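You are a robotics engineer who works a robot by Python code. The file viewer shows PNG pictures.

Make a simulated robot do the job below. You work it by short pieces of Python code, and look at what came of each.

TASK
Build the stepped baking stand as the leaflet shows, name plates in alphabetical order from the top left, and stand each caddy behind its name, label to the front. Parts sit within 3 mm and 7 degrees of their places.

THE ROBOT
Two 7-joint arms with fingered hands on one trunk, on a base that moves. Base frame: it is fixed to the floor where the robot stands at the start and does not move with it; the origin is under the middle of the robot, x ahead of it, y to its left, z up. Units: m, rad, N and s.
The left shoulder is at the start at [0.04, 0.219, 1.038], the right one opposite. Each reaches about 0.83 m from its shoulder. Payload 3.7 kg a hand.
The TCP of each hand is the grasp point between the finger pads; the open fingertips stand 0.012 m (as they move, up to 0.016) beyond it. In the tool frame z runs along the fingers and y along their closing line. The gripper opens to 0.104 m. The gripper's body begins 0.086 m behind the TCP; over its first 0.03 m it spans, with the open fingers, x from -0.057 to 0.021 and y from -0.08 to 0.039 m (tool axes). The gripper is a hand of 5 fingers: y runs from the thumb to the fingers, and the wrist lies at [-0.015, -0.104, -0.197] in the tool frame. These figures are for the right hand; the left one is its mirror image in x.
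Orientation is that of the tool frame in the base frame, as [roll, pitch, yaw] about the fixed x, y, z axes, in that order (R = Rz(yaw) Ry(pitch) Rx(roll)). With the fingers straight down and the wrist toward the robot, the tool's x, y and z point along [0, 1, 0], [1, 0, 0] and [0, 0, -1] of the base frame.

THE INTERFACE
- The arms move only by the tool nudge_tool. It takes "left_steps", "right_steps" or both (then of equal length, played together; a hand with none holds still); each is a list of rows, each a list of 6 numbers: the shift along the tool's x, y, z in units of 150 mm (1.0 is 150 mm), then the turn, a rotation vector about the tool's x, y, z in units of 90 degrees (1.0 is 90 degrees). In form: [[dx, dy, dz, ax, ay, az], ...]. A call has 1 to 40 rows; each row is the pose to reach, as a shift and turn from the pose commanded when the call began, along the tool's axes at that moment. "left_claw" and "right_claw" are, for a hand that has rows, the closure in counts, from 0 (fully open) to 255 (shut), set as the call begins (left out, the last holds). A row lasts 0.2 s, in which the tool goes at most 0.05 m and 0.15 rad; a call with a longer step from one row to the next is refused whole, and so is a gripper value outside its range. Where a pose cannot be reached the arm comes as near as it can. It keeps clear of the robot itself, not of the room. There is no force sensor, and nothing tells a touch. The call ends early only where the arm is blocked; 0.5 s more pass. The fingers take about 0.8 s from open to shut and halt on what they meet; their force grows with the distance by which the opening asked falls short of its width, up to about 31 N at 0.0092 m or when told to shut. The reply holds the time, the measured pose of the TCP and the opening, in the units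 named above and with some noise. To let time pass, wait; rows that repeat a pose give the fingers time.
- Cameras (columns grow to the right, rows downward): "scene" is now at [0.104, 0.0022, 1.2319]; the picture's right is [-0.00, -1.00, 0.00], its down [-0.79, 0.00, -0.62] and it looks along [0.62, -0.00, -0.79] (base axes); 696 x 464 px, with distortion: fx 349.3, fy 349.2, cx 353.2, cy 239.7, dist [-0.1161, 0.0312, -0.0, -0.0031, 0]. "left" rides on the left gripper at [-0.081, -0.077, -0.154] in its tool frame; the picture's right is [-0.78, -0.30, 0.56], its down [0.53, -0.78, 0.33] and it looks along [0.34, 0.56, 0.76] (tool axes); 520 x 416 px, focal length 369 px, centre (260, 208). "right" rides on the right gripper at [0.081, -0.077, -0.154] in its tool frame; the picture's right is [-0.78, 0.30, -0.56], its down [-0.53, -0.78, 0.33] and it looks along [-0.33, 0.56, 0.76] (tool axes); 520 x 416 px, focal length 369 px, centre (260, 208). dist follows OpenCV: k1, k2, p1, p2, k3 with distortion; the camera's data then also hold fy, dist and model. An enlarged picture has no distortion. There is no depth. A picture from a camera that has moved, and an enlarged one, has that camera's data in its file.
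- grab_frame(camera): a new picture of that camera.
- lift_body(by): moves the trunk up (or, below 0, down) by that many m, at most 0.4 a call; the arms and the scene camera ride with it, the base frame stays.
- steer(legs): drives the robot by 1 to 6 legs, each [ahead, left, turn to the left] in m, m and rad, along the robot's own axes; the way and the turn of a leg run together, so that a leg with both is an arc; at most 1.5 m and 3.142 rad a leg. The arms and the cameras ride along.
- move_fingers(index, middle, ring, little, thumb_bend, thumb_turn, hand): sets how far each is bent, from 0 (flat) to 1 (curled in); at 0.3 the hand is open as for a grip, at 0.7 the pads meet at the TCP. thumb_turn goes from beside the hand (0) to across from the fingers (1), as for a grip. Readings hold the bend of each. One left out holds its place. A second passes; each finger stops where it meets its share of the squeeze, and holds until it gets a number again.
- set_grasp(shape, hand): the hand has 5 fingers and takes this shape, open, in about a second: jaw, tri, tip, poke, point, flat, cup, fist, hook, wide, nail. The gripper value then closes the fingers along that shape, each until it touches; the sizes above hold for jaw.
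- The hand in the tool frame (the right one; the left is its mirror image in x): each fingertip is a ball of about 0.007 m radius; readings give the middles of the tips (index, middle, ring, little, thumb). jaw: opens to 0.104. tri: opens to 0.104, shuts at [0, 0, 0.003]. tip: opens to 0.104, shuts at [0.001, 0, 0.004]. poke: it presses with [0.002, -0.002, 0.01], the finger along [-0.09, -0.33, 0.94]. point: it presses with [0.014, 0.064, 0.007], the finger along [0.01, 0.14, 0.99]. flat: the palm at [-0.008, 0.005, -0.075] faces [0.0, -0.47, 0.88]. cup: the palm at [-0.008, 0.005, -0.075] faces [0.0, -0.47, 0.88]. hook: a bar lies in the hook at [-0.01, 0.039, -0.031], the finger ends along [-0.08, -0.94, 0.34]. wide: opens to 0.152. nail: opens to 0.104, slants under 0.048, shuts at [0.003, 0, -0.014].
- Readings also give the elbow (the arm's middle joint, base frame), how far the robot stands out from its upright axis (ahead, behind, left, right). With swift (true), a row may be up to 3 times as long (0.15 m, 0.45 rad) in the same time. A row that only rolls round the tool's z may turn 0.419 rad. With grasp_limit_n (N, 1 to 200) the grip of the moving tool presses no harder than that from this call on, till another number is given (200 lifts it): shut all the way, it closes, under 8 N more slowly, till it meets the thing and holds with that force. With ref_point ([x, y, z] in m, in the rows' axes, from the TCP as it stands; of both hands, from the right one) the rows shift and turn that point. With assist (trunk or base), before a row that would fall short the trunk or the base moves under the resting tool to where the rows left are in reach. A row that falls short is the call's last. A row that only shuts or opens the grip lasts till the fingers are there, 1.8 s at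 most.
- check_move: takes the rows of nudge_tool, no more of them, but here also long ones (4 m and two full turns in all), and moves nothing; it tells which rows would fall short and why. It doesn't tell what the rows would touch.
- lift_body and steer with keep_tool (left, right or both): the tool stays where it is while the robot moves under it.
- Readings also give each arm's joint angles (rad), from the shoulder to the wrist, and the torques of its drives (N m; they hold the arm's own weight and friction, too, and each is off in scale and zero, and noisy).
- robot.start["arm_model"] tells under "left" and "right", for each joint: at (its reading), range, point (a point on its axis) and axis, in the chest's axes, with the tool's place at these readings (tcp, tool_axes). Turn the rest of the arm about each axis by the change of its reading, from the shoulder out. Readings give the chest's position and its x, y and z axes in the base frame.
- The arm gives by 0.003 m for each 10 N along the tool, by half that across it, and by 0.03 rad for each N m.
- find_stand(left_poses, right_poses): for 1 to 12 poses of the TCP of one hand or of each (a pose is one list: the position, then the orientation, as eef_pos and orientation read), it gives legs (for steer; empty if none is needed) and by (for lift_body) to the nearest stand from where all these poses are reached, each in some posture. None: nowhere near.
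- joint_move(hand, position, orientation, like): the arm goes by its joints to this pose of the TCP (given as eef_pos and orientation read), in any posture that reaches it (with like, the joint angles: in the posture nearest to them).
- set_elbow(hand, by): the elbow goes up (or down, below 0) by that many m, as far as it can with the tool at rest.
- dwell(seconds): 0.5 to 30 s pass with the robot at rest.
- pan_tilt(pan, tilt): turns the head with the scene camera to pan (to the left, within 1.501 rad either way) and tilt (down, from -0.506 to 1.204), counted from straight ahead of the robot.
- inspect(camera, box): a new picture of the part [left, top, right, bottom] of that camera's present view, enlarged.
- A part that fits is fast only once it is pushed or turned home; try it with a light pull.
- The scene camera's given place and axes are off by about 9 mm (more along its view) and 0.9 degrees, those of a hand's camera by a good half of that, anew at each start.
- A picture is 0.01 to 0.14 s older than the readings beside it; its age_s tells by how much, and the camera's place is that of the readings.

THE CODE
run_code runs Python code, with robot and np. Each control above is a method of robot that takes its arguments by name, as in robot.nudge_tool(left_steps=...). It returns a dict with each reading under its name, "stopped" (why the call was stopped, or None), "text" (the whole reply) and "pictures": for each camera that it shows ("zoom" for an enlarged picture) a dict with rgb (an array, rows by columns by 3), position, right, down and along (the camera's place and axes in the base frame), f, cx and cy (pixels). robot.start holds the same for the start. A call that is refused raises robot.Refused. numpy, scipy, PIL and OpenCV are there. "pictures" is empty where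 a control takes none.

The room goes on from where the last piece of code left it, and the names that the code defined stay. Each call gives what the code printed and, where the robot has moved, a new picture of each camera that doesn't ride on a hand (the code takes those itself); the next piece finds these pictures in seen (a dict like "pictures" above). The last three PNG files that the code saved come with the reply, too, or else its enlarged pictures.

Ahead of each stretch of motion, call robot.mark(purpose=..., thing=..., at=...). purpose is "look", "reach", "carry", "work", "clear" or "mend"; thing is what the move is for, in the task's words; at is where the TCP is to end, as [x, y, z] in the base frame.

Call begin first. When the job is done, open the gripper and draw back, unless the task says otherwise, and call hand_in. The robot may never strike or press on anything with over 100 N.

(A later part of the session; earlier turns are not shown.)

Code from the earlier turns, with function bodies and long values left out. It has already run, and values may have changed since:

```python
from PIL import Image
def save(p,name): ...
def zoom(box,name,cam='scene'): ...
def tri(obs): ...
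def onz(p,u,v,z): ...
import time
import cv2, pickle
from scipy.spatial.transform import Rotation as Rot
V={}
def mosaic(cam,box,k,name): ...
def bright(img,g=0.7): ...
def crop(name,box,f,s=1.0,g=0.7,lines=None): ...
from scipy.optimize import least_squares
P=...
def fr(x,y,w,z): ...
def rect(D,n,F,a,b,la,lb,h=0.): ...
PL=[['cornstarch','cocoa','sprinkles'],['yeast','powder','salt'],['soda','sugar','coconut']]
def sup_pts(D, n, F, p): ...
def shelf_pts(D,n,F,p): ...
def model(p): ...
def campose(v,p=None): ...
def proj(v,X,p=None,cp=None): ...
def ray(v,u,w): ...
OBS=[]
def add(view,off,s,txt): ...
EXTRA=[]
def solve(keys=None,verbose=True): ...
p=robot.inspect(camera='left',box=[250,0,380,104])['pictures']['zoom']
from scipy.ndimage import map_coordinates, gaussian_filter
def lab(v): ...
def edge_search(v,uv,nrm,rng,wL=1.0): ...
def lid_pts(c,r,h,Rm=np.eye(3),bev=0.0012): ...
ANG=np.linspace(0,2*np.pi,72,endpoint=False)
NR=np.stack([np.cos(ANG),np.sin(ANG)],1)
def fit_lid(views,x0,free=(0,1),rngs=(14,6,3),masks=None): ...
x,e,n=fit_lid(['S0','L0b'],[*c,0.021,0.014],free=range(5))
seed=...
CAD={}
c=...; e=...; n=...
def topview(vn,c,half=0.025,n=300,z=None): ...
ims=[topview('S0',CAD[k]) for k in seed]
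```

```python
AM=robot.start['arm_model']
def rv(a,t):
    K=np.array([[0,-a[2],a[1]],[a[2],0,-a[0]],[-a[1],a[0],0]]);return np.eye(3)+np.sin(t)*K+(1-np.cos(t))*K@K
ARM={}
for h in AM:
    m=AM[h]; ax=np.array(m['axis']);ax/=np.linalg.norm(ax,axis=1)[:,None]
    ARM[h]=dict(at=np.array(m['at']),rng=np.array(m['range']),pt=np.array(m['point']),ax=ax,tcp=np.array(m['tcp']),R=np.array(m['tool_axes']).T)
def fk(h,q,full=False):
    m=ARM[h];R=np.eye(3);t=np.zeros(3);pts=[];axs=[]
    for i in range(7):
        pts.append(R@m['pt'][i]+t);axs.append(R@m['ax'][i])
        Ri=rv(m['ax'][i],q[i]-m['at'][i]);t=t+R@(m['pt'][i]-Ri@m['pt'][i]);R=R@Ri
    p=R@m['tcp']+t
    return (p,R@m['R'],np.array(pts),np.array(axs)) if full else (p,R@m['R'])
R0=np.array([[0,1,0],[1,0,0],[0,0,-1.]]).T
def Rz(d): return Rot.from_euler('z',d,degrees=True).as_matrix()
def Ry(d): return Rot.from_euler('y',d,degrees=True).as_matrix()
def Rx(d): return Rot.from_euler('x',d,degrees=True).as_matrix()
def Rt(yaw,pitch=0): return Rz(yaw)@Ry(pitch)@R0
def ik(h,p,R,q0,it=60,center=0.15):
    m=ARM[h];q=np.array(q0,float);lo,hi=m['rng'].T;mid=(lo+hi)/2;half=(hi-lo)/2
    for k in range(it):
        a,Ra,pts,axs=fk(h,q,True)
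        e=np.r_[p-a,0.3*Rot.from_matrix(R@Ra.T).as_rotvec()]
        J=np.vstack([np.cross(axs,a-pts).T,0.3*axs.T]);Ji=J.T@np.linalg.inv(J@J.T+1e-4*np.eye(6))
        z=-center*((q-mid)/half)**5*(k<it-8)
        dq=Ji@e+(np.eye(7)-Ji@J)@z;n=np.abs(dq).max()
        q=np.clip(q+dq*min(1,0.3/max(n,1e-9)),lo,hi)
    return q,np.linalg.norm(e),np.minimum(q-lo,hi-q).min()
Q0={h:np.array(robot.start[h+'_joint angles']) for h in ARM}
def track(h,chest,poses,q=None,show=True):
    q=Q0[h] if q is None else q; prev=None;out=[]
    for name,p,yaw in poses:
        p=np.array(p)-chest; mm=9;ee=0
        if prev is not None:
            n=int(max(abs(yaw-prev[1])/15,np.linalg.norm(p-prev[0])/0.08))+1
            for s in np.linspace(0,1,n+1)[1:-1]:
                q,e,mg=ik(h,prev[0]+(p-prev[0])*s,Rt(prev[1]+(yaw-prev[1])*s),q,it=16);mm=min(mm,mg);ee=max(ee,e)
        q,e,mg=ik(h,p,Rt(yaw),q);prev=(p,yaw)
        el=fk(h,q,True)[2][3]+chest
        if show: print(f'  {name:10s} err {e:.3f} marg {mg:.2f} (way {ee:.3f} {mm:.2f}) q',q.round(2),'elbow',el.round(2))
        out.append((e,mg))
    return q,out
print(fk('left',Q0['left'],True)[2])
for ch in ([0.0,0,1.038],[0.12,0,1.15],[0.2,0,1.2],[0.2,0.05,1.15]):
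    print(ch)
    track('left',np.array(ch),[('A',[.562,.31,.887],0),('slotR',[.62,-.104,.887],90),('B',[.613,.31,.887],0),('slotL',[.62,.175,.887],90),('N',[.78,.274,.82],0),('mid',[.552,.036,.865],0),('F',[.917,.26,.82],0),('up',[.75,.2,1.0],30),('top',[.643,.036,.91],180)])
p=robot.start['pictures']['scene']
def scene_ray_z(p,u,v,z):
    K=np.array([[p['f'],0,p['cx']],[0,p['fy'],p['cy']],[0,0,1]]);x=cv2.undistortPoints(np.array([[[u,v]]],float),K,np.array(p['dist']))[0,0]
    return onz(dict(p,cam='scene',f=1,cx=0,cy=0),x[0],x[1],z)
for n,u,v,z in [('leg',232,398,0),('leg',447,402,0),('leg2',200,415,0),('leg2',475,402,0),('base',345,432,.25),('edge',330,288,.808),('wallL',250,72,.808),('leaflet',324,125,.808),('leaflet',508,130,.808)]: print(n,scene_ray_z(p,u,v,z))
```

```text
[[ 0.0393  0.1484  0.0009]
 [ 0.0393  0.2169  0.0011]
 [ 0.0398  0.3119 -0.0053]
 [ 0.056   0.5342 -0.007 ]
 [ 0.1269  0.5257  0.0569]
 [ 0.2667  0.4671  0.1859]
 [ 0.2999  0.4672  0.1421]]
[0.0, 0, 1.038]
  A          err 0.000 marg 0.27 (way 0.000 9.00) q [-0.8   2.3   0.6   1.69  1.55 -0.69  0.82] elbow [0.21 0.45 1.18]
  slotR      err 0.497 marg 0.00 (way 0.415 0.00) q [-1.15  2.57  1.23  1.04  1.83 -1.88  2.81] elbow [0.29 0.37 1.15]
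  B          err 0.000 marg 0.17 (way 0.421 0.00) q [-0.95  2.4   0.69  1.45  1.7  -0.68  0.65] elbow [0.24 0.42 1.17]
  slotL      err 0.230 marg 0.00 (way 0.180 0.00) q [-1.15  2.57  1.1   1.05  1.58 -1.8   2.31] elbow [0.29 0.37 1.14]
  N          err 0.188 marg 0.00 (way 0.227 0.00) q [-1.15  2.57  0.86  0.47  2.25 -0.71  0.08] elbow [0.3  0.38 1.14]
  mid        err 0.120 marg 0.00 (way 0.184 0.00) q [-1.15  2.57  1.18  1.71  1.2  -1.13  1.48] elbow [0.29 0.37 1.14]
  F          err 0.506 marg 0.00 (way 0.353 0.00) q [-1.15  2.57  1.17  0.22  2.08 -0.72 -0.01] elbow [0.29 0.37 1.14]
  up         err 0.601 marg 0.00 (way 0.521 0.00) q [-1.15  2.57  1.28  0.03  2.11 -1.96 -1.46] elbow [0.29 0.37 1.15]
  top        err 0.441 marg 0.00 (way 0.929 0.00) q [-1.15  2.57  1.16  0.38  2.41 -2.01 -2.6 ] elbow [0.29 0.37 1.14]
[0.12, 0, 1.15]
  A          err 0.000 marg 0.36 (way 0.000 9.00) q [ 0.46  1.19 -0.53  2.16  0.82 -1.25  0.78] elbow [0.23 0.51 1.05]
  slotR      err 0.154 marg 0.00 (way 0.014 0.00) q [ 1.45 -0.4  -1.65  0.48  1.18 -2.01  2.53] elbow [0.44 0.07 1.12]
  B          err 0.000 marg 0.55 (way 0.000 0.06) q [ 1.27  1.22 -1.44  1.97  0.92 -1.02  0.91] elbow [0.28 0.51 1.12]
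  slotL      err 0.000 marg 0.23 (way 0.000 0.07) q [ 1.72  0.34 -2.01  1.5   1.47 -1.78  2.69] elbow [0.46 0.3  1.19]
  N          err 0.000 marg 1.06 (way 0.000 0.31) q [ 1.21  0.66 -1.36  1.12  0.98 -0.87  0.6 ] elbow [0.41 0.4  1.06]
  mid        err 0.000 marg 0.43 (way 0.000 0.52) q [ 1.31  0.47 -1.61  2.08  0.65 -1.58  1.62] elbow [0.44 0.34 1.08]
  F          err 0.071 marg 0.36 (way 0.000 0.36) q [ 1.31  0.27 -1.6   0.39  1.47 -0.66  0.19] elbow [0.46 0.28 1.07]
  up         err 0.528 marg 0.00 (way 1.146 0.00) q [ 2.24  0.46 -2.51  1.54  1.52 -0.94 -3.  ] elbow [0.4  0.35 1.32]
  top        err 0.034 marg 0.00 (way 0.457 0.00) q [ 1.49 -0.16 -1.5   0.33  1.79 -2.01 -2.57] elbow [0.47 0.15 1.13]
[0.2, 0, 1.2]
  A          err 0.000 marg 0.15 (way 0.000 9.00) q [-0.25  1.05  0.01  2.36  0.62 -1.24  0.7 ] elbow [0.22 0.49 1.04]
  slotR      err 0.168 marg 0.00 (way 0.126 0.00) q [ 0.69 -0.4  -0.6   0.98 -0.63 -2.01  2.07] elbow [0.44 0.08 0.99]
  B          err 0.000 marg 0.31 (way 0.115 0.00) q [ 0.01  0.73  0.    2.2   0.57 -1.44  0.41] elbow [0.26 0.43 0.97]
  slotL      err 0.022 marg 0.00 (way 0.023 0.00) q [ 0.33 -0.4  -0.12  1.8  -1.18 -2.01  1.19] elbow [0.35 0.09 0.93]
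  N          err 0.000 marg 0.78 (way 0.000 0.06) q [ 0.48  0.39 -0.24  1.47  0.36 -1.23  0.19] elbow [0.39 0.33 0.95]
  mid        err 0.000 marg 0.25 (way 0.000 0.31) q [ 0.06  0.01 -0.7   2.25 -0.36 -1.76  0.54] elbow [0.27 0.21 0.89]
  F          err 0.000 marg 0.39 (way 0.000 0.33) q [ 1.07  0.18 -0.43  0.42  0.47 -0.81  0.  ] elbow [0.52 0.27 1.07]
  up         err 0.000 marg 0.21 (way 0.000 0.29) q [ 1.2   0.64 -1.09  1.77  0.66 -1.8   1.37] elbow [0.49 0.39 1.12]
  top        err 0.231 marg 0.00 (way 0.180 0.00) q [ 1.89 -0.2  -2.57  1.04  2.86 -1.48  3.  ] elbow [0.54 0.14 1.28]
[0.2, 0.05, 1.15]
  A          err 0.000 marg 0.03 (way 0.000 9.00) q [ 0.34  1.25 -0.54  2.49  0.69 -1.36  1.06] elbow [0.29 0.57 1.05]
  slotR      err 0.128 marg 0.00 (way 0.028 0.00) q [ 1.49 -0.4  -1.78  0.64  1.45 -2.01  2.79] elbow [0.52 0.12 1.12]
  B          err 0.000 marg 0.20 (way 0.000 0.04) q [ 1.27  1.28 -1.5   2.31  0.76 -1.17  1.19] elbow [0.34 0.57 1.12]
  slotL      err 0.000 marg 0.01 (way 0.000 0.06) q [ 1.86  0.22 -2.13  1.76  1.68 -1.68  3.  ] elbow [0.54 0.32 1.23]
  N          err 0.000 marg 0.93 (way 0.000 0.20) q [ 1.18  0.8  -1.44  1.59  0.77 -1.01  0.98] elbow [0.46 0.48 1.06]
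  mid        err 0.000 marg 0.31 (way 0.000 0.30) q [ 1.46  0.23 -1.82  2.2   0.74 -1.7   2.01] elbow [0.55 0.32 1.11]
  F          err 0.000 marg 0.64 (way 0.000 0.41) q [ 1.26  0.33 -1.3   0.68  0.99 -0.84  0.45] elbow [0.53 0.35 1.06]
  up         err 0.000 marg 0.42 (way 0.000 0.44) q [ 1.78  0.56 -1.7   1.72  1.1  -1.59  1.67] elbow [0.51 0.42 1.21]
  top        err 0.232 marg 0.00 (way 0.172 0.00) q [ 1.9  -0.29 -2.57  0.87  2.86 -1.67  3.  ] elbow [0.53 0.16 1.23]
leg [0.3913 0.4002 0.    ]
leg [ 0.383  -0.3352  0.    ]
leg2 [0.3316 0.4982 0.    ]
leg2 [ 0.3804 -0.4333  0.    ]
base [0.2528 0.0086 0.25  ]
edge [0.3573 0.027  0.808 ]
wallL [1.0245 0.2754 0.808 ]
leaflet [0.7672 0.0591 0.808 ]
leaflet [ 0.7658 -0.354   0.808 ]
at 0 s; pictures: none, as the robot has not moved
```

```python
SEEDS={'left':[np.array(x) for x in ([0.5,1.2,-0.5,1.8,0.8,-1.2,0.5],[1.5,0.6,-1.6,1.6,1.2,-1.5,1.2],[0.4,0.4,-0.3,1.5,0.3,-1.2,-1.0],[1.5,1.0,-1.5,1.2,1.5,-1.5,-2.0],[2.0,0.8,-2.0,1.2,2.0,-1.5,-1.5])]}
SEEDS['right']=[s*np.array([1,1,-1,1,-1,-1,-1]) for s in SEEDS['left']]
def best(h,chest,p,R):
    o=[]
    for s in SEEDS[h]:
        q,e,mg=ik(h,np.array(p)-chest,R,s,it=45,center=0.25); o.append((mg-50*e,q,e,mg))
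    return max(o,key=lambda t:t[0])[1:]
print(SEEDS['right'][1],Q0['right'],ARM['right']['rng'].T)
T=[('right','A',[.562,.31,.887],0),('right','B',[.613,.31,.887],0),('right','slotR',[.62,-.104,.887],90),('right','slotL',[.62,.175,.887],90),
('left','N',[.78,.274,.82],0),('left','mid',[.552,.036,.865],0),('left','F',[.917,.26,.82],0),('left','top',[.643,.036,.91],-180),('left','topup',[.643,.036,.96],-180),('left','mid180',[.552,.036,.865],-180),('left','top0',[.643,.036,.91],0)]
for ch in ([0.2,0.05,1.06],[0.2,0.05,1.13],[0.2,0.05,1.2],[0.2,0.0,1.13]):
    print(ch)
    for h,n,p,y in T:
        q,e,mg=best(h,np.array(ch),p,Rt(y)); print(f'  {h:5s} {n:7s} e {e:.3f} m {mg:.2f}',q.round(2),(fk(h,q,True)[2][3]+ch).round(2))
```

```text
[ 1.5  0.6  1.6  1.6 -1.2  1.5 -1.2] [ 2.143  0.22  -1.311  1.604 -1.635  1.815 -1.773] [[-1.1519 -0.4014 -2.5656  0.0349 -2.8623 -2.0071 -3.002 ]
 [ 2.9671  2.5656  2.5656  2.5133  2.8623  2.0071  3.002 ]]
[0.2, 0.05, 1.06]
  right A       e 0.075 m 0.00 [ 1.82 -0.4  -1.68  1.29 -1.92  1.57 -1.31] [ 0.52 -0.03  1.13]
  right B       e 0.070 m 0.00 [ 1.77 -0.4  -1.68  1.14 -1.97  1.51 -1.46] [ 0.52 -0.03  1.11]
  right slotR   e 0.000 m 0.58 [ 1.42  0.96 -1.3   1.86 -1.2   1.24  2.42] [ 0.44 -0.42  1.04]
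  right slotL   e 0.000 m 0.12 [ 1.22  0.08 -1.05  1.55 -1.79  1.4   2.88] [ 0.54 -0.18  0.96]
  left  N       e 0.000 m 0.84 [ 1.45  0.84 -1.54  1.67  0.97 -1.1   0.97] [0.46 0.49 1.04]
  left  mid     e 0.000 m 0.26 [ 1.85  0.22 -1.79  2.25  1.11 -1.57  2.07] [0.54 0.32 1.14]
  left  F       e 0.000 m 0.79 [ 1.46  0.41 -1.48  0.82  1.17 -0.95  0.52] [0.54 0.37 1.03]
  left  top     e 0.000 m 0.02 [ 1.67 -0.02 -1.58  0.9   2.21 -1.98 -2.09] [0.55 0.24 1.09]
  left  topup   e 0.012 m 0.00 [ 1.78 -0.04 -1.63  0.85  2.33 -2.01 -2.1 ] [0.55 0.23 1.13]
  left  mid180  e 0.000 m 0.26 [ 1.57  0.16 -1.56  1.45  2.19 -1.75 -1.79] [0.56 0.3  1.06]
  left  top0    e 0.000 m 0.55 [ 1.9   0.29 -1.75  1.97  1.19 -1.44  1.73] [0.53 0.34 1.16]
[0.2, 0.05, 1.13]
  right A       e 0.078 m 0.00 [ 1.51 -0.4  -1.69  1.28 -2.22  1.63 -1.32] [ 0.52 -0.03  1.11]
  right B       e 0.073 m 0.00 [ 1.51 -0.4  -1.68  1.13 -2.23  1.54 -1.46] [ 0.52 -0.03  1.11]
  right slotR   e 0.000 m 0.64 [ 1.17  0.94 -1.19  1.85 -1.35  1.2   2.37] [ 0.43 -0.42  1.06]
  right slotL   e 0.000 m 0.23 [ 1.02  0.06 -1.    1.54 -1.96  1.4   2.78] [ 0.52 -0.17  0.97]
  left  N       e 0.000 m 0.90 [ 1.14  0.8  -1.32  1.61  0.78 -1.08  0.92] [0.45 0.48 1.04]
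  left  mid     e 0.000 m 0.29 [ 1.54  0.23 -1.81  2.22  0.82 -1.68  2.03] [0.55 0.32 1.12]
  left  F       e 0.000 m 0.69 [ 1.34  0.36 -1.48  0.73  1.12 -0.83  0.5 ] [0.54 0.36 1.06]
  left  top     e 0.000 m 0.10 [ 1.54 -0.01 -1.6   0.92  2.1  -1.9  -2.13] [0.56 0.24 1.12]
  left  topup   e 0.000 m 0.05 [ 1.63 -0.01 -1.59  0.91  2.18 -1.96 -2.1 ] [0.56 0.24 1.15]
  left  mid180  e 0.000 m 0.32 [ 1.43  0.15 -1.6   1.42  2.06 -1.69 -1.85] [0.55 0.29 1.09]
  left  top0    e 0.000 m 0.53 [ 1.69  0.29 -1.77  1.98  0.96 -1.47  1.77] [0.55 0.34 1.16]
[0.2, 0.05, 1.2]
  right A       e 0.085 m 0.00 [ 0.87 -0.4  -1.39  1.22  0.14 -1.77  1.44] [ 0.46 -0.03  1.02]
  right B       e 0.082 m 0.00 [ 1.03 -0.4  -1.43  1.06  0.31 -1.62  1.45] [ 0.48 -0.03  1.06]
  right slotR   e 0.000 m 0.72 [ 0.95  0.89 -1.12  1.79 -1.47  1.15  2.28] [ 0.42 -0.41  1.08]
  right slotL   e 0.000 m 0.35 [ 0.86  0.04 -0.98  1.48 -2.08  1.34  2.65] [ 0.49 -0.17  1.  ]
  left  N       e 0.000 m 1.01 [ 0.99  0.74 -1.29  1.5   0.65 -0.97  0.92] [0.45 0.47 1.07]
  left  mid     e 0.000 m 0.30 [ 1.26  0.26 -1.81  2.13  0.54 -1.7   1.93] [0.53 0.33 1.1 ]
  left  F       e 0.000 m 0.44 [ 1.23  0.24 -1.45  0.48  1.16 -0.68  0.38] [0.54 0.32 1.1 ]
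  left  top     e 0.000 m 0.16 [ 1.4  -0.04 -1.6   0.85  1.97 -1.84 -2.21] [0.55 0.24 1.15]
  left  topup   e 0.000 m 0.12 [ 1.5  -0.02 -1.6   0.91  2.06 -1.88 -2.15] [0.56 0.24 1.18]
  left  mid180  e 0.000 m 0.37 [ 1.29  0.13 -1.63  1.34  1.93 -1.64 -1.93] [0.54 0.29 1.11]
  left  top0    e 0.000 m 0.50 [ 1.43  0.3  -1.74  1.93  0.73 -1.5   1.73] [0.55 0.34 1.16]
[0.2, 0.0, 1.13]
  right A       e 0.176 m 0.00 [ 1.47 -0.4  -1.67  1.09 -2.26  1.63 -1.39] [ 0.52 -0.08  1.1 ]
  right B       e 0.180 m 0.00 [ 1.48 -0.4  -1.66  0.92 -2.25  1.52 -1.52] [ 0.52 -0.08  1.1 ]
  right slotR   e 0.000 m 0.51 [ 1.2   0.82 -1.24  1.85 -1.42  1.16  2.5 ] [ 0.46 -0.44  1.05]
  right slotL   e 0.000 m 0.21 [ 1.08 -0.06 -1.07  1.39 -1.97  1.33  2.8 ] [ 0.52 -0.18  0.99]
  left  N       e 0.000 m 0.93 [ 1.13  0.9  -1.3   1.59  0.85 -1.01  0.81] [0.43 0.45 1.05]
  left  mid     e 0.000 m 0.17 [ 1.4   0.43 -1.7   2.34  0.7  -1.75  1.88] [0.53 0.33 1.08]
  left  F       e 0.000 m 0.66 [ 1.34  0.43 -1.45  0.69  1.2  -0.8   0.37] [0.53 0.33 1.06]
  left  top     e 0.000 m 0.12 [ 1.56  0.14 -1.64  1.07  2.12 -1.88 -2.15] [0.56 0.24 1.13]
  left  topup   e 0.000 m 0.07 [ 1.65  0.14 -1.63  1.07  2.21 -1.94 -2.11] [0.56 0.24 1.16]
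  left  mid180  e 0.000 m 0.33 [ 1.45  0.3  -1.63  1.54  2.07 -1.68 -1.89] [0.55 0.29 1.09]
  left  top0    e 0.000 m 0.43 [ 1.57  0.47 -1.66  2.08  0.89 -1.54  1.65] [0.53 0.34 1.13]
at 0 s; pictures: none, as the robot has not moved
```

```python
SEEDS['right']=SEEDS['left']
T=[('left','A180',[.562,.31,.887],-180),('left','B180',[.613,.31,.887],-180),('left','B180up',[.613,.31,.97],-180),('left','slotR-90',[.62,-.104,.887],-90),('left','slotL-90',[.62,.175,.887],-90),
('left','A0',[.562,.31,.887],0),('left','slotR90',[.62,-.104,.887],90),('left','slotL90',[.62,.175,.887],90),('right','A',[.562,.31,.887],0),('right','B',[.613,.31,.887],0),('right','slotR',[.62,-.104,.887],90),('left','top',[.643,.036,.94],-180),('left','F',[.917,.26,.82],0)]
for ch in ([0.2,0.0,1.15],[0.2,0.14,1.15],[0.15,0.0,1.2],[0.2,-0.05,1.2]):
    print(ch)
    for h,n,p,y in T:
        q,e,mg=best(h,np.array(ch),p,Rt(y)); print(f'  {h:5s} {n:8s} e {e:.3f} m {mg:.2f}',q.round(2),(fk(h,q,True)[2][3]+ch).round(2))
```

```text
[0.2, 0.0, 1.15]
  left  A180     e 0.000 m 0.16 [ 1.57  0.96 -1.79  1.67  1.97 -1.85 -2.42] [0.44 0.47 1.15]
  left  B180     e 0.000 m 0.12 [ 1.57  0.83 -1.79  1.42  1.97 -1.89 -2.53] [0.47 0.44 1.15]
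  left  B180up   e 0.000 m 0.01 [ 1.79  0.83 -1.86  1.44  2.11 -2.   -2.5 ] [0.46 0.44 1.2 ]
  left  slotR-90 e 0.000 m 0.66 [ 1.33  0.26 -1.47  1.59  1.52 -0.99 -0.31] [0.54 0.28 1.08]
  left  slotL-90 e 0.000 m 0.69 [ 1.21  1.   -1.32  1.82  1.86 -1.12 -0.89] [0.42 0.47 1.09]
  left  A0       e 0.000 m 0.09 [ 1.04  1.56 -1.33  2.42  0.76 -1.02  1.1 ] [0.26 0.53 1.14]
  left  slotR90  e 0.025 m 0.00 [ 1.61 -0.4  -1.91  0.92  1.66 -1.94  2.89] [0.52 0.08 1.15]
  left  slotL90  e 0.000 m 0.05 [ 1.82  0.4  -2.1   1.85  1.57 -1.73  2.96] [0.53 0.32 1.22]
  right A        e 0.178 m 0.00 [ 1.34 -0.4  -1.62  1.07  0.73 -1.66  1.71] [ 0.52 -0.08  1.08]
  right B        e 0.184 m 0.00 [ 1.35 -0.4  -1.6   0.91  0.72 -1.55  1.58] [ 0.52 -0.08  1.09]
  right slotR    e 0.000 m 0.67 [ 1.25  0.83 -1.37  1.84  1.74 -1.07 -0.68] [ 0.46 -0.44  1.08]
  left  top      e 0.000 m 0.11 [ 1.58  0.15 -1.63  1.07  2.14 -1.89 -2.14] [0.56 0.24 1.15]
  left  F        e 0.000 m 0.61 [ 1.3   0.4  -1.45  0.64  1.2  -0.76  0.34] [0.53 0.32 1.07]
[0.2, 0.14, 1.15]
  left  A180     e 0.000 m 0.27 [ 1.51  0.65 -1.71  1.68  2.06 -1.74 -2.1 ] [0.5  0.53 1.13]
  left  B180     e 0.000 m 0.20 [ 1.52  0.55 -1.72  1.43  2.06 -1.81 -2.24] [0.52 0.51 1.14]
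  left  B180up   e 0.000 m 0.11 [ 1.71  0.56 -1.73  1.46  2.21 -1.9  -2.19] [0.52 0.51 1.19]
  left  slotR-90 e 0.000 m 0.21 [ 1.33 -0.19 -1.46  1.13  1.48 -0.99 -0.32] [0.54 0.28 1.08]
  left  slotL-90 e 0.000 m 0.70 [ 1.28  0.66 -1.41  1.81  1.65 -1.02 -0.52] [0.49 0.54 1.08]
  left  A0       e 0.000 m 0.01 [ 0.21  0.34 -0.32  2.5   0.17 -1.97  0.51] [0.32 0.46 0.86]
  left  slotR90  e 0.255 m 0.00 [ 1.32 -0.4  -1.22  0.25  0.67 -2.01  2.63] [0.52 0.22 1.09]
  left  slotL90  e 0.000 m 0.00 [ 1.85 -0.06 -2.13  1.52  1.83 -1.68  3.  ] [0.55 0.32 1.23]
  right A        e 0.000 m 0.16 [ 1.4  -0.24 -1.66  1.67  0.79 -1.75  1.87] [0.54 0.01 1.1 ]
  right B        e 0.000 m 0.20 [ 1.36 -0.21 -1.6   1.53  0.72 -1.68  1.7 ] [0.54 0.   1.09]
  right slotR    e 0.000 m 0.76 [ 1.19  1.13 -1.29  1.76  1.96 -1.19 -1.08] [ 0.38 -0.36  1.1 ]
  left  top      e 0.022 m 0.00 [ 1.53 -0.4  -1.48  0.31  1.93 -2.01 -2.29] [0.52 0.21 1.14]
  left  F        e 0.000 m 0.55 [ 1.32  0.15 -1.5   0.6   1.03 -0.83  0.63] [0.55 0.38 1.07]
[0.15, 0.0, 1.2]
  left  A180     e 0.000 m 0.18 [ 1.44  0.81 -1.75  1.37  1.89 -1.83 -2.57] [0.42 0.43 1.17]
  left  B180     e 0.000 m 0.12 [ 1.44  0.65 -1.75  1.06  1.87 -1.89 -2.71] [0.45 0.39 1.16]
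  left  B180up   e 0.000 m 0.02 [ 1.64  0.68 -1.82  1.14  1.99 -1.99 -2.66] [0.45 0.4  1.21]
  left  slotR-90 e 0.000 m 0.58 [ 1.21  0.18 -1.41  1.31  1.54 -1.   -0.57] [0.49 0.25 1.09]
  left  slotL-90 e 0.000 m 0.86 [ 1.11  0.85 -1.26  1.55  1.82 -1.15 -1.05] [0.39 0.44 1.11]
  left  A0       e 0.000 m 0.31 [ 0.93  1.38 -1.32  2.2   0.67 -0.96  1.1 ] [0.26 0.52 1.16]
  left  slotR90  e 0.090 m 0.00 [ 1.33 -0.4  -1.67  0.51  1.13 -1.97  2.6 ] [0.46 0.07 1.13]
  left  slotL90  e 0.000 m 0.20 [ 1.58  0.38 -1.96  1.59  1.35 -1.79  2.8 ] [0.49 0.32 1.2 ]
  right A        e 0.193 m 0.00 [ 1.17 -0.4  -1.58  0.85  0.53 -1.52  1.55] [ 0.45 -0.08  1.09]
  right B        e 0.191 m 0.00 [ 1.21 -0.4  -1.56  0.6   0.58 -1.36  1.43] [ 0.46 -0.08  1.1 ]
  right slotR    e 0.000 m 0.92 [ 1.15  0.7  -1.32  1.57  1.73 -1.08 -0.87] [ 0.42 -0.41  1.1 ]
  left  top      e 0.000 m 0.03 [ 1.47 -0.05 -1.6   0.6   1.95 -1.98 -2.43] [0.5  0.18 1.17]
  left  F        e 0.040 m 0.38 [ 1.17  0.26 -1.09  0.42  0.95 -0.68  0.19] [0.48 0.28 1.09]
[0.2, -0.05, 1.2]
  left  A180     e 0.000 m 0.19 [ 1.43  1.02 -1.76  1.57  1.84 -1.82 -2.59] [0.42 0.43 1.17]
  left  B180     e 0.000 m 0.15 [ 1.45  0.87 -1.77  1.31  1.84 -1.86 -2.7 ] [0.46 0.4  1.17]
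  left  B180up   e 0.000 m 0.04 [ 1.67  0.9  -1.85  1.38  1.97 -1.97 -2.65] [0.45 0.4  1.22]
  left  slotR-90 e 0.000 m 0.80 [ 1.21  0.39 -1.48  1.64  1.49 -0.94 -0.42] [0.52 0.27 1.1 ]
  left  slotL-90 e 0.000 m 0.79 [ 1.07  1.07 -1.29  1.72  1.89 -1.1  -1.11] [0.39 0.44 1.13]
  left  A0       e 0.000 m 0.24 [ 0.89  1.63 -1.38  2.27  0.65 -0.75  1.08] [0.24 0.48 1.2 ]
  left  slotR90  e 0.000 m 0.03 [ 1.55 -0.29 -1.97  1.13  1.62 -1.84  2.97] [0.54 0.06 1.19]
  left  slotL90  e 0.000 m 0.12 [ 1.56  0.59 -1.94  1.87  1.28 -1.83  2.88] [0.51 0.33 1.19]
  right A        e 0.287 m 0.00 [ 1.12 -0.4  -1.61  0.85  0.5  -1.62  1.63] [ 0.49 -0.13  1.07]
  right B        e 0.302 m 0.00 [ 1.18 -0.4  -1.59  0.69  0.55 -1.5   1.54] [ 0.5  -0.13  1.09]
  right slotR    e 0.000 m 0.74 [ 1.17  0.68 -1.42  1.77  1.6  -0.97 -0.61] [ 0.48 -0.46  1.1 ]
  left  top      e 0.000 m 0.17 [ 1.5   0.27 -1.67  1.16  2.06 -1.84 -2.22] [0.55 0.23 1.18]
  left  F        e 0.000 m 0.11 [ 1.24  0.24 -1.29  0.14  1.44 -0.64 -0.18] [0.54 0.22 1.11]
at 0 s; pictures: none, as the robot has not moved
```

```python
ST=dict(robot.start); CMD={}
def meas(h,r=None):
    r=ST if r is None else r
    return np.array(r[h+'_eef_pos']),Rot.from_euler('xyz',r[h+'_orientation']).as_matrix()
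def toR(s): return Rot.from_rotvec(np.radians([s[4],s[5],0])).as_matrix()@Rz(s[3])@R0
def toS(p,R,near=0):
    M=R@R0.T; z=M[:,2]; ax=np.cross([0,0,1],z); n=np.linalg.norm(ax); t=ax/max(n,1e-12)*np.arctan2(n,z[2])
    Y=Rot.from_rotvec(-t).as_matrix()@M; y=np.degrees(np.arctan2(Y[1,0],Y[0,0])); y+=360*np.round((near-y)/360)
    return np.r_[p,y,np.degrees(t[:2])]
def S(p,yaw,tx=0,ty=0): return np.r_[np.array(p,float),yaw,tx,ty]
def resync(h,near=None):
    CMD[h]=toS(*meas(h),near=(CMD[h][3] if h in CMD else 0) if near is None else near)
def upd(r):
    ST.update({k:v for k,v in r.items() if k!='pictures'})
    if r.get('stopped'): print('STOPPED:',r['stopped'])
    return r
def plan(s0,wps,sm=1.6):
    """wps: (state, m per row); corners rounded by a running mean"""
    T=[0.];X=[s0]
    for s,v in wps:
        d=s-X[-1]; ang=np.radians(np.linalg.norm(d[3:]))
        T.append(T[-1]+max(np.linalg.norm(d[:3])/v,ang/min(0.14,v*6),1e-3));X.append(s)
    X=np.array(X);tot=T[-1]+sm;n=int(np.ceil(tot-1e-6));out=[]
    for k in range(1,n+1):
        ts=k*tot/n-np.linspace(0,sm,15)
        out.append([np.interp(ts,T,X[:,j]).mean() for j in range(6)])
    return np.array(out)
def rows_of(s0,path):
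    Ra=toR(s0);return [np.r_[Ra.T@(s[:3]-s0[:3])/0.15,Rot.from_matrix(Ra.T@toR(s)).as_rotvec()/(np.pi/2)].round(6).tolist() for s in path]
def claw_of(w): return int(round(np.clip(255*(1-w/0.104),0,255)))
def report(h):
    m=toS(*meas(h),near=CMD[h][3]); print(h,'t',ST['clock'],'meas',m.round(4),'err mm/deg',np.r_[(m-CMD[h])[:3]*1000,(m-CMD[h])[3:]].round(1),'w',ST[h+'_gripper_width'],'q',np.round(ST[h+'_joint angles'],2),'chest',ST['chest position'])
def check(h,wps):
    path=plan(CMD[h],[(s,0.048) for s,v in wps],sm=0.01)
    if len(path)>40: path=path[np.linspace(0,len(path)-1,40).round().astype(int)]
    return robot.check_move(**{h+'_steps':rows_of(CMD[h],path)})['text']
def go(h,wps,claw=None,hold=0,sm=1.6,quiet=False,**kw):
    path=plan(CMD[h],wps,sm) if wps else np.zeros((0,6))
    last=path[-1] if len(path) else CMD[h]
    if hold: path=np.vstack([path]+[last]*hold)
    while len(path):
        part,path=path[:40],path[40:]
        a={h+'_steps':rows_of(CMD[h],part)}
        if claw is not None: a[h+'_claw']=claw
        r=upd(robot.nudge_tool(**a,**kw)); CMD[h]=part[-1].copy()
        if r.get('stopped'): print(r['text'][:600]); break
    if not quiet: report(h)
    return r
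resync('left');resync('right')
ch=np.array([0,0.002,1.158]); tp=np.array([0.30,-0.32,1.05])
qR,e,mg=best('right',ch,tp,Rt(40)); print(qR,e,mg)
for s in np.linspace(0,1,11):
    p,R,pts,_=fk('right',Q0['right']*(1-s)+qR*s,True); print((p+ch).round(3),R[:,2].round(2),(pts[3]+ch).round(2))
print(robot.find_stand(left_poses=[list(p)+Rot.from_matrix(Rt(y)).as_euler('xyz').tolist() for p,y in [([.562,.31,.887],-180),([.613,.31,.95],-180),([.62,-.104,.887],-90),([.78,.274,.82],0),([.917,.26,.82],0),([.643,.036,.94],-180)]])['text'])
```

```text
[ 1.7528  1.7994 -1.3505  2.3384  1.9022 -1.2435 -0.125 ] 5.091560888387993e-16 0.1749160937568357
[0.424 0.02  1.238] [-0.  0. -1.] [ 0.3  -0.27  1.33]
[0.378 0.048 1.231] [-0.31  0.38 -0.87] [ 0.3  -0.32  1.32]
[0.333 0.064 1.272] [-0.54  0.69 -0.47] [ 0.29 -0.36  1.3 ]
[0.319 0.055 1.346] [-0.53  0.84  0.08] [ 0.27 -0.41  1.27]
[0.349 0.012 1.42 ] [-0.24  0.78  0.58] [ 0.24 -0.45  1.25]
[ 0.412 -0.063  1.457] [0.24 0.53 0.81] [ 0.21 -0.48  1.23]
[ 0.48  -0.155  1.432] [0.72 0.2  0.67] [ 0.17 -0.5   1.21]
[ 0.517 -0.241  1.349] [ 0.97 -0.08  0.21] [ 0.13 -0.52  1.19]
[ 0.499 -0.302  1.231] [ 0.9  -0.21 -0.37] [ 0.08 -0.53  1.17]
[ 0.421 -0.327  1.12 ] [ 0.53 -0.17 -0.83] [ 0.04 -0.54  1.16]
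[ 0.3  -0.32  1.05] [-0. -0. -1.] [-0.01 -0.53  1.15]
legs: [[0.3, 0.0, 0.0]]
by: 0.1
at 0 s; pictures: scene
```

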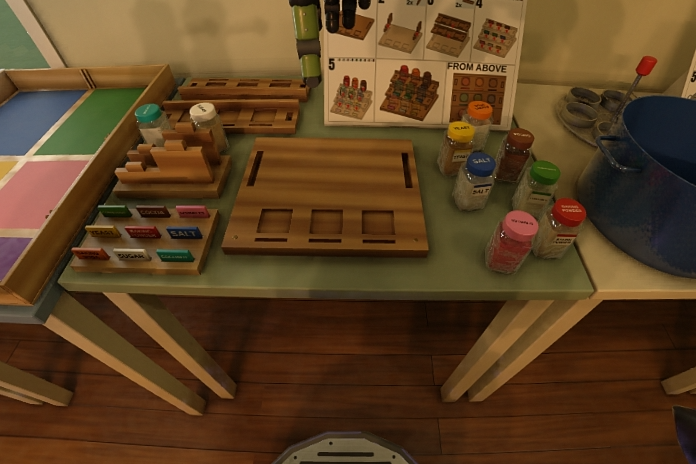

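```python
robot.mark(purpose='reach',thing='side support',at=[0.372,0.459,1.14])
r=upd(robot.lift_body(by=0.12)); print(r['text'])
robot.mark(purpose='reach',thing='caddies',at=[0.31,-0.32,1.05])
try:
    r=upd(robot.joint_move(hand='right',position=[0.31,-0.32,1.05],orientation=Rot.from_matrix(Rt(40)).as_euler('xyz').tolist(),like=[1.2,1.3,-1.2,2.3,1.6,-1.3,-0.1])); print(r['text'])
except robot.Refused as e: print('refused',e)
```

```text
clock: 2.0
left_eef_pos: [0.374, 0.4582, 1.1407]
left_orientation: [-3.14, 0.002, 1.567]
left_gripper_width: 0.1035
left_shape: jaw
left_bend: [0.3, 0.3, 0.3, 0.3, 0.3, 0.97]
left_fingertips: [[-0.0062, 0.0585, 0.0032], [0.0118, 0.0593, 0.0048], [0.0274, 0.0603, 0.0004], [0.0432, 0.0569, -0.0191], [0.0002, -0.0598, 0.0023]]
left_joint angles: [0.066, 1.499, 0.658, 1.911, 1.539, -1.665, 0.297]
left_joint torques: [5.66, 12.47, 5.73, -1.49, -0.14, 0.65, 0.04]
left_elbow: [0.0559, 0.5362, 1.1514]
right_eef_pos: [0.4262, 0.0222, 1.2366]
right_orientation: [-3.14, 0.001, 1.572]
right_gripper_width: 0.1035
right_shape: jaw
right_bend: [0.3, 0.3, 0.3, 0.3, 0.3, 0.97]
right_fingertips: [[0.0059, 0.0575, 0.0029], [-0.0112, 0.0587, 0.0041], [-0.028, 0.0595, 0.0001], [-0.043, 0.0569, -0.0195], [-0.0002, -0.0595, 0.0023]]
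right_joint angles: [2.145, 0.22, -1.311, 1.602, -1.635, 1.817, -1.775]
right_joint torques: [13.59, 1.61, 5.21, -2.5, -0.68, -0.04, -0.02]
right_elbow: [0.302, -0.2689, 1.3311]
trunk travel left (down, up): [-0.395, 0.076]
robot x, y, heading: [0.0, 0.004, 0.0]
stands out: [0.503, 0.348, 0.6, 0.331]
chest position: [0.0023, 0.0032, 1.1573]
chest axes: [[1.0, 0.0, -0.0014], [0.0, 1.0, -0.0022], [0.0014, 0.0022, 1.0]]
head pan, tilt: [-0.005, 0.904]
clock: 7.1
left_eef_pos: [0.3723, 0.4569, 1.1426]
left_orientation: [-3.141, 0.002, 1.567]
left_gripper_width: 0.1035
left_shape: jaw
left_bend: [0.3, 0.3, 0.3, 0.3, 0.3, 0.97]
left_fingertips: [[-0.0062, 0.0585, 0.0032], [0.0118, 0.0593, 0.0048], [0.0274, 0.0603, 0.0004], [0.0432, 0.0569, -0.0191], [0.0002, -0.0598, 0.0023]]
left_joint angles: [0.065, 1.485, 0.658, 1.913, 1.531, -1.667, 0.291]
left_joint torques: [5.41, 12.28, 5.56, -1.26, -0.2, 0.69, 0.06]
left_elbow: [0.0559, 0.5362, 1.1514]
right_eef_pos: [0.3104, -0.3191, 1.0496]
right_orientation: [3.139, -0.004, 2.265]
right_gripper_width: 0.1036
right_shape: jaw
right_bend: [0.3, 0.3, 0.3, 0.3, 0.3, 0.97]
right_fingertips: [[0.0059, 0.0575, 0.0029], [-0.0112, 0.0587, 0.0041], [-0.028, 0.0595, 0.0001], [-0.043, 0.0569, -0.0195], [-0.0002, -0.0595, 0.0023]]
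right_joint angles: [1.553, 1.787, -1.206, 2.318, 1.904, -1.18, -0.138]
right_joint torques: [3.58, 0.27, 4.98, -1.17, 0.14, 0.69, 0.02]
right_elbow: [-0.0102, -0.5351, 1.1711]
trunk travel left (down, up): [-0.395, 0.076]
robot x, y, heading: [0.0, 0.004, 0.0]
stands out: [0.448, 0.346, 0.598, 0.6]
chest position: [-0.0008, 0.0002, 1.1607]
chest axes: [[1.0, 0.0, 0.0001], [0.0, 1.0, -0.0003], [-0.0001, 0.0003, 1.0]]
head pan, tilt: [-0.005, 0.904]
at 7 s; pictures: scene
```

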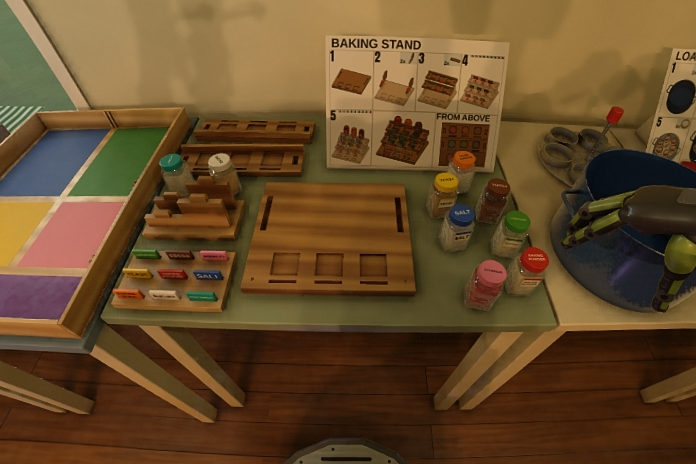

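```python
resync('left');resync('right')
_mos=mosaic
def mosaic(cam,box,k,name):
    v=_mos(cam,box,k,name); v['name']=name; v['st']={a:b for a,b in ST.items() if a not in('pictures','arm_model','text')}; return v
mosaic('scene',[320,32,512,172],4,'leaf'); crop('leaf',[0,0,2000,2000],'a.png')
mosaic('scene',[105,110,425,320],5,'S1')
for c,f in (('left','b.png'),('right','c.png')):
    p=robot.grab_frame(camera=c)['pictures'][c]; save(p,f)
    tp,R=meas(c); print(c,R.T@(p['position']-tp), R.T@p['along'],R.T@p['right'])
```

```text
left [-0.0825 -0.0774 -0.1552] [0.3374 0.5552 0.7603] [-0.7764 -0.2925  0.5582]
right [ 0.0814 -0.0756 -0.1539] [-0.3348  0.5542  0.7621] [-0.7759  0.2968 -0.5566]
at 7 s; pictures: a.png, b.png, c.png
```

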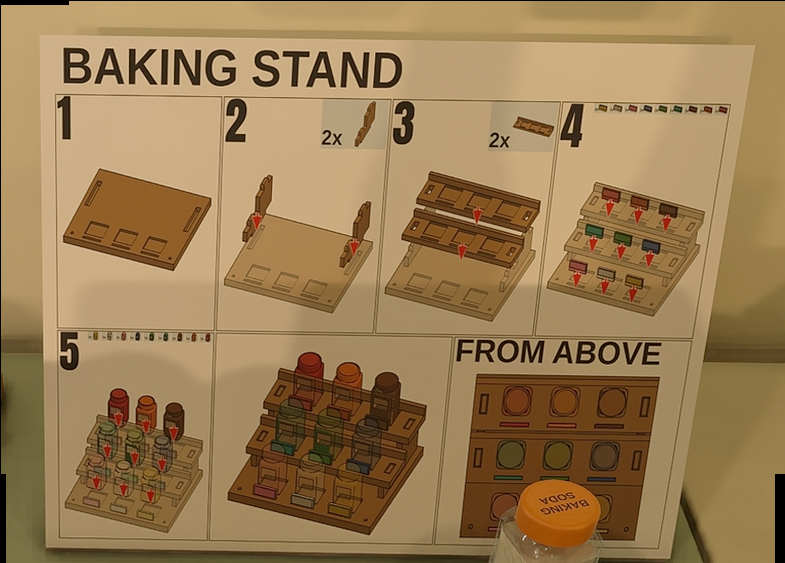

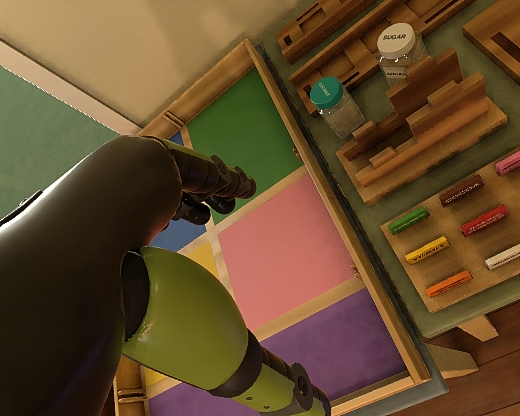

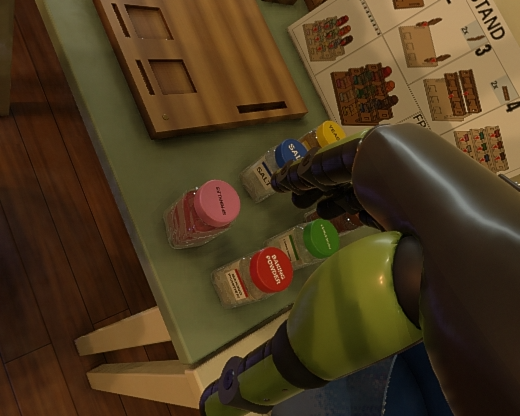

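```python
mosaic('left',[260,0,520,320],4,'L1'); mosaic('right',[85,0,345,320],4,'R1')
def rect_edges(n): return [(n+'BL',n+'BR'),(n+'BR',n+'FR'),(n+'FR',n+'FL'),(n+'FL',n+'BL')]
def group_edges(g):
    E=[]
    if g=='base':
        for n in ['btop','bpL','bpM','bpR','bsL','bsM','bsR','btL','btR']: E+=rect_edges(n)
    if g=='racks':
        E+=rect_edges('rtop')+rect_edges('qtop')
    if g[0] in 'NF' and len(g)<=2:
        for n in ['pL','pM','pR','sL','sM','sR','mL','mR']: E+=rect_edges(g+n)
        E+=rect_edges(g+'top')[1:]
    if g=='plates':
        for row in PL:
            for n in row: E+=rect_edges(n+'T')
    if g[0] in 'AB' and len(g)<=2:
        E+=rect_edges(g+'hi')+rect_edges(g+'lo')+[(g+'hi'+c,g+'bot'+c) for c in ('FR','BR')]+[(g+'lo'+c,g+'bot'+c) for c in ('FL','BL')]
    return E
BOXES={}   # occluders: name -> (centre, yaw, half sizes)
def occluders():
    B=dict(BOXES)
    for n in 'AB':
        if n in HOME:
            F=fr(P[n+'x'],P[n+'y'],P[n+'w'],P['rz']);B[n+'1']=(F(0,-P['uL']/4,P['uh2']/2),P[n+'w'],[P['uT']/2,P['uL']/4,P['uh2']/2]);B[n+'2']=(F(0,P['uL']/4,P['uh1']/2),P[n+'w'],[P['uT']/2,P['uL']/4,P['uh1']/2])
            B[n+'3']=(F(0,P['ut2'],P['uh2']+.007),P[n+'w'],[.0055,.016,.007]);B[n+'4']=(F(0,P['ut1'],P['uh1']+.007),P[n+'w'],[.0055,.016,.007])
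    for n in 'NF':
        if n in HOME:
            F=fr(P[n+'x'],P[n+'y'],P[n+'w'],P['tz']+P['hT']);B[n+'r']=(F(P['hb']-.004,0,P['rh']/2),P[n+'w'],[.004,P['hW']/2,P['rh']/2])
    F=fr(P['qx'],P['qy'],P['qw'],P['qz'])
    for i in range(3):
        for j in range(3):
            if PL[i][j] in HOME: B['pl'+PL[i][j]]=(F((1-i)*P['qpx'],(1-j)*P['qpy'],P['nh']/2),P['qw'],[.003,.0245,P['nh']/2])
    for k,c in CAD.items(): B['c'+k]=(np.array(c)-[0,0,.045],np.radians(CYAW[k]),[.026,.026,.047])
    return B
HOME=set('ABNF')|{n for r in PL for n in r}
CYAW=dict(soda=197.,yeast=8.5,cocoa=171.,salt=10.,cornstarch=-9.,powder=-1.,sprinkles=169.,sugar=-50.,coconut=-92.)
def visible(o,X,B,shrink=0.0006):
    ok=np.ones(len(X),bool)
    for c,w,hs in B.values():
        R=Rz(np.degrees(w)) if np.ndim(w)==0 else w;a=(o-c)@R;d=(X-o)@R;hs=np.array(hs)-shrink
        with np.errstate(divide='ignore',invalid='ignore'):
            t1=(-hs-a)/d;t2=(hs-a)/d
        tn=np.minimum(t1,t2).max(1);tf=np.maximum(t1,t2).min(1); ok&=~((tn<tf)&(tn<1)&(tf>0))
    return ok
def find_edges(v,D,E,rng,B,gmin=1.3,shift=(0,0),tol=1.0):
    out=[];cp=campose(v);H,W=v['rgb'].shape[:2]
    for a,b in E:
        ab=proj(v,np.array([D[a],D[b]]),cp=cp);Lp=np.linalg.norm(ab[1]-ab[0])
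        if Lp<14 or Lp>2e4: continue
        n=int(np.clip(Lp/8,4,40));m=min(0.3,(5+rng*0.5)/Lp);s=np.linspace(m,1-m,n)[:,None];X=D[a]*(1-s)+D[b]*s
        uv=proj(v,X,cp=cp)+shift;ok=visible(cp[0],X,B)&(uv[:,0]>rng+4)&(uv[:,1]>rng+4)&(uv[:,0]<W-rng-4)&(uv[:,1]<H-rng-4)&((X-cp[0])@cp[1][:,2]>0.02)
        if ok.sum()<4: continue
        uv=uv[ok];t=(ab[1]-ab[0])/Lp;nr=np.tile([-t[1],t[0]],(len(uv),1))
        e,g=edge_search(v,uv,nr,rng);d=((e-uv)*nr).sum(1);x=(uv-uv.mean(0))@t;good=(g>gmin)&(np.abs(d)<rng-0.3)
        if good.sum()<4: continue
        bi=None;idx=np.where(good)[0]
        for i in idx[:len(idx)//2+1:2]:
            for j in idx[len(idx)//2::2]:
                if j<=i: continue
                k=(d[j]-d[i])/(x[j]-x[i])
                if abs(k)>0.012+rng/Lp*0.5: continue
                inl=good&(np.abs(d-d[i]-k*(x-x[i]))<tol)
                if bi is None or inl.sum()>bi.sum(): bi=inl
        if bi is None or bi.sum()<max(4,0.45*len(uv)): continue
        k,c=np.polyfit(x[bi],d[bi],1)
        for xx in np.percentile(x[bi],[12,88]): out.append((a,b,*(uv.mean(0)+t*xx+nr[0]*(k*xx+c))))
    return out
def edge_res(v,D,eo,p=None,cp=None):
    cp=campose(v,p) if cp is None else cp
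    A=proj(v,np.array([D[o[0]] for o in eo]),cp=cp);Bq=proj(v,np.array([D[o[1]] for o in eo]),cp=cp);e=np.array([o[2:4] for o in eo])
    t=Bq-A;t/=np.linalg.norm(t,axis=1)[:,None];return (e-A)[:,0]*-t[:,1]+(e-A)[:,1]*t[:,0]
def coarse(v,D,E,B,R=40):
    L=lab(v);gx=cv2.Sobel(L,cv2.CV_32F,1,0);gy=cv2.Sobel(L,cv2.CV_32F,0,1);cp=campose(v);H,W=L.shape[:2];U=[];N=[]
    for a,b in E:
        ab=proj(v,np.array([D[a],D[b]]),cp=cp);Lp=np.linalg.norm(ab[1]-ab[0]);s=np.linspace(.1,.9,int(np.clip(Lp/25,2,10)))[:,None];X=D[a]*(1-s)+D[b]*s
        uv=proj(v,X,cp=cp);ok=visible(cp[0],X,B)&(uv[:,0]>R)&(uv[:,1]>R)&(uv[:,0]<W-R-1)&(uv[:,1]<H-R-1);t=(ab[1]-ab[0])/Lp
        U+=list(uv[ok]);N+=[[-t[1],t[0]]]*ok.sum()
    sc=np.zeros((2*R+1,2*R+1))
    for (u,w),n in zip(np.array(U).astype(int),N):
        sl=(slice(w-R,w+R+1),slice(u-R,u+R+1));sc+=np.minimum(np.linalg.norm(gx[sl]*n[0]+gy[sl]*n[1],axis=-1),25)
    sc=gaussian_filter(sc,1.2);j,i=np.unravel_index(sc.argmax(),sc.shape);return np.array([i-R,j-R])
EO={}
def register(vn,groups,R=30,rngs=(7,4,2.5)):
    v=V[vn];D=model(P);E=sum([group_edges(g) for g in groups],[]);B=occluders()
    for i in range(6): P.setdefault(f'{vn}_{i}',0.)
    keys=[f'{vn}_{i}' for i in range(6)];sh=coarse(v,D,E,B,R) if R else np.zeros(2);sh0=sh
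    for rng in rngs:
        eo=find_edges(v,D,E,rng,B,shift=sh);sh=np.zeros(2)
        def res(x):
            p=dict(P);p.update(zip(keys,x));return np.r_[edge_res(v,D,eo,p),x/np.array([.004]*3+[.008]*3)]
        s=least_squares(res,[P[k] for k in keys],x_scale=0.002,loss='cauchy',f_scale=1.0);P.update(zip(keys,s.x))
    EO[vn]=eo;print(vn,'shift',sh0,'n',len(eo),'med',np.median(np.abs(s.fun)).round(2),'off',(s.x*1000).round(1))
def overlay(vn,f,groups=(),D=None,E=None,box=None,s=None,eo=None,extra=None):
    v=V[vn];D=model(P) if D is None else D;E=sum([group_edges(g) for g in groups],[]) if E is None else E
    H,W=v['rgb'].shape[:2];l,t,r,b=[0,0,W,H] if box is None else [int(max(box[0],0)),int(max(box[1],0)),int(min(box[2],W)),int(min(box[3],H))]
    s=s or min(3,1400/(r-l),1100/(b-t));im=cv2.resize(bright(v['rgb'][t:b,l:r]),None,fx=s,fy=s,interpolation=cv2.INTER_AREA if s<1 else cv2.INTER_CUBIC)
    px=lambda u:tuple(np.clip((((np.array(u)-[l,t])*s-0.5)*16),-1e6,1e6).astype(int).tolist())
    for a,c in E:
        u=proj(v,np.array([D[a],D[c]]));cv2.line(im,px(u[0]),px(u[1]),(0,255,255),1,cv2.LINE_AA,4)
    for o in (EO.get(vn,[]) if eo is None else eo): cv2.circle(im,px(o[2:4]),32,(255,0,0),-1,cv2.LINE_AA,4)
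    for X in extra or []:
        cv2.polylines(im,[np.array([px(u) for u in proj(v,X)])],False,(0,255,0),1,cv2.LINE_AA,4)
    Image.fromarray(im).save(f)
def solve(keys=None,verbose=True,pts_sig=2.0):
    keys=list(P) if keys is None else keys
    views=sorted({o[0] for o in OBS}); by={v:[o for o in OBS if o[0]==v] for v in views};P0=dict(P)
    def res(x):
        p=dict(P0);p.update(zip(keys,x));D=model(p);r=[]
        for v in views:
            X=np.array([D[o[1]] for o in by[v]]);r.append((proj(V[v],X,p)-np.array([o[2:4] for o in by[v]])).ravel()/pts_sig)
        for v,eo in EO.items(): r.append(edge_res(V[v],D,eo,p)/0.7)
        n0=sum(map(len,r));r=[np.concatenate(r)];r[0]=np.sign(r[0])*np.sqrt(2.25*np.log1p(r[0]**2/2.25))
        for c,k in (('scene',1),('left',.55),('right',.55)):
            r.append(np.array([p[f'{c}{i}'] for i in range(6)])/(k*np.array([.005,.005,.008,.009,.009,.009])))
        for v in V:
            if f'{v}_0' in p: r.append(np.array([p[f'{v}_{i}'] for i in range(6)])/V[v].get('psig',np.array([.0004]*3+[.0008]*3)))
        for f in EXTRA: r.append(np.atleast_1d(f(p)))
        return np.concatenate(r)
    s=least_squares(res,[P[k] for k in keys],x_scale=0.01,max_nfev=15)
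    P.update(zip(keys,s.x)); cov=np.linalg.pinv(s.jac.T@s.jac); sd=dict(zip(keys,np.sqrt(np.diag(cov))))
    if verbose:
        D=model(P)
        for v,eo in EO.items(): print(v,len(eo),'med',np.median(np.abs(edge_res(V[v],D,eo))).round(2),(np.array([P[f'{v}_{i}'] for i in range(6)])*1000).round(1))
        print('  '.join(f'{k}={P[k]:.4f}({sd[k]*1000:.1f})' for k in keys if '_' not in k))
    return sd
for vn in ['S0','R0','L0','S1','L1','R1']: register(vn,['base','racks','N','F']+(['plates'] if vn[0]=='L' else []))
t0=time.time();sd=solve();print(time.time()-t0)
overlay('S1','a.png',['base','racks','N','F']);overlay('L1','b.png',['base','racks','N','F','plates']);overlay('R1','c.png',['base'])
```

```text
S0 shift [0 0] n 152 med 0.31 off [ 0.3  0.2  0.4  0.3 -0.5  0.3]
R0 shift [0 1] n 132 med 0.37 off [ 0.4  0.4  0.5  0.9 -1.1 -0. ]
L0 shift [-2  0] n 56 med 0.23 off [ 0.3  0.3  0.1  0.4 -0.1 -0.8]
S1 shift [ 0 -3] n 174 med 0.3 off [ 0.1  1.6  2.2  0.4 -0.5  0.2]
L1 shift [-5 -6] n 114 med 0.41 off [ 2.5  2.4  3.1  1.2  0.6 -0.1]
R1 shift [ 7 28] n 46 med 0.29 off [ -1.3 -10.2   2.4   0.3  -2.8  -2.2]
S0 152 med 0.17 [-0.1  0.2 -0.1  0.2  0.1 -0.2]
R0 132 med 0.14 [ 0.1 -0.  -0.1 -0.1  0.1  0.6]
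L0 56 med 0.16 [-0.3 -0.2 -0.3 -0.  -0.4 -0.7]
S1 174 med 0.12 [ 0.1 -0.2  0.1 -0.1 -0.2  0.1]
L1 114 med 0.2 [ 0.1  0.2  0.4 -0.2  0.7  0.7]
R1 46 med 0.1 [-0.2  0.1  0.1  0.1 -0.3 -0.5]
tz=0.7985(2.4)  bx=0.4736(1.3)  by=0.0345(1.2)  bw=-0.0071(2.2)  bz=0.8179(2.4)  baf=-0.0560(0.2)  bab=0.2278(0.5)  bW=0.3201(0.7)  pk=0.0525(0.1)  pitch=0.0840(0.2)  sa=-0.0400(0.1)  sl=0.0513(0.1)  sw=0.0070(0.1)  ta=0.1320(0.3)  tb=0.1421(0.3)  tl=0.1011(0.3)  tw=0.0130(0.1)  rx=0.5947(1.6)  ry=0.3337(1.5)  rw=-0.0074(2.4)  rz=0.8179(2.4)  rL=0.2000(0.5)  rD=0.0999(0.3)  Ax=0.5688(1.6)  Ay=0.3340(1.5)  Aw=-0.0049(3.8)  Bx=0.6208(1.6)  By=0.3337(1.5)  Bw=-0.0069(4.1)  uL=0.1776(0.5)  uT=0.0111(0.3)  uh1=0.0289(0.3)  uh2=0.0737(0.3)  us=-0.0002(0.2)  ut1=0.0465(0.4)  ut2=-0.0459(0.4)  utl=0.0320(0.4)  qx=0.4417(1.7)  qy=0.3282(1.6)  qw=-0.0075(2.3)  qz=0.8139(2.4)  qL=0.2099(0.5)  qD=0.1239(0.3)  qpx=0.0450(0.1)  qpy=0.0700(0.2)  qox=-0.0001(0.1)  qoy=0.0001(0.1)  nh=0.0228(0.2)  nl=0.0499(0.1)  nt=0.0057(0.1)  Nx=0.7956(1.5)  Ny=0.2773(1.4)  Nw=-0.0074(2.3)  Fx=0.9224(1.6)  Fy=0.2622(1.5)  Fw=3.0861(2.4)  hT=0.0151(0.3)  hf=-0.0500(0.2)  hb=0.0369(0.5)  hW=0.3200(0.7)  ma=-0.0060(0.1)  ml=0.0333(0.2)  mw=0.0136(0.1)  mb=0.1420(0.3)  rh=0.0176(0.3)  rt=0.0078(0.8)  rW=0.3192(0.9)  scene0=0.0106(1.7)  scene1=-0.0034(1.7)  scene2=-0.0131(2.5)  scene3=0.0044(0.8)  scene4=-0.0030(1.5)  scene5=-0.0125(1.8)  left0=-0.0054(1.9)  left1=-0.0002(1.8)  left2=0.0049(2.4)  left3=-0.0085(1.5)  left4=0.0095(1.3)  left5=-0.0012(1.9)  right0=-0.0024(1.7)  right1=0.0019(1.4)  right2=0.0051(2.2)  right3=-0.0002(1.4)  right4=-0.0073(1.1)  right5=0.0037(1.8)
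4.8544065952301025
at 7 s; pictures: a.png, b.png, c.png
```

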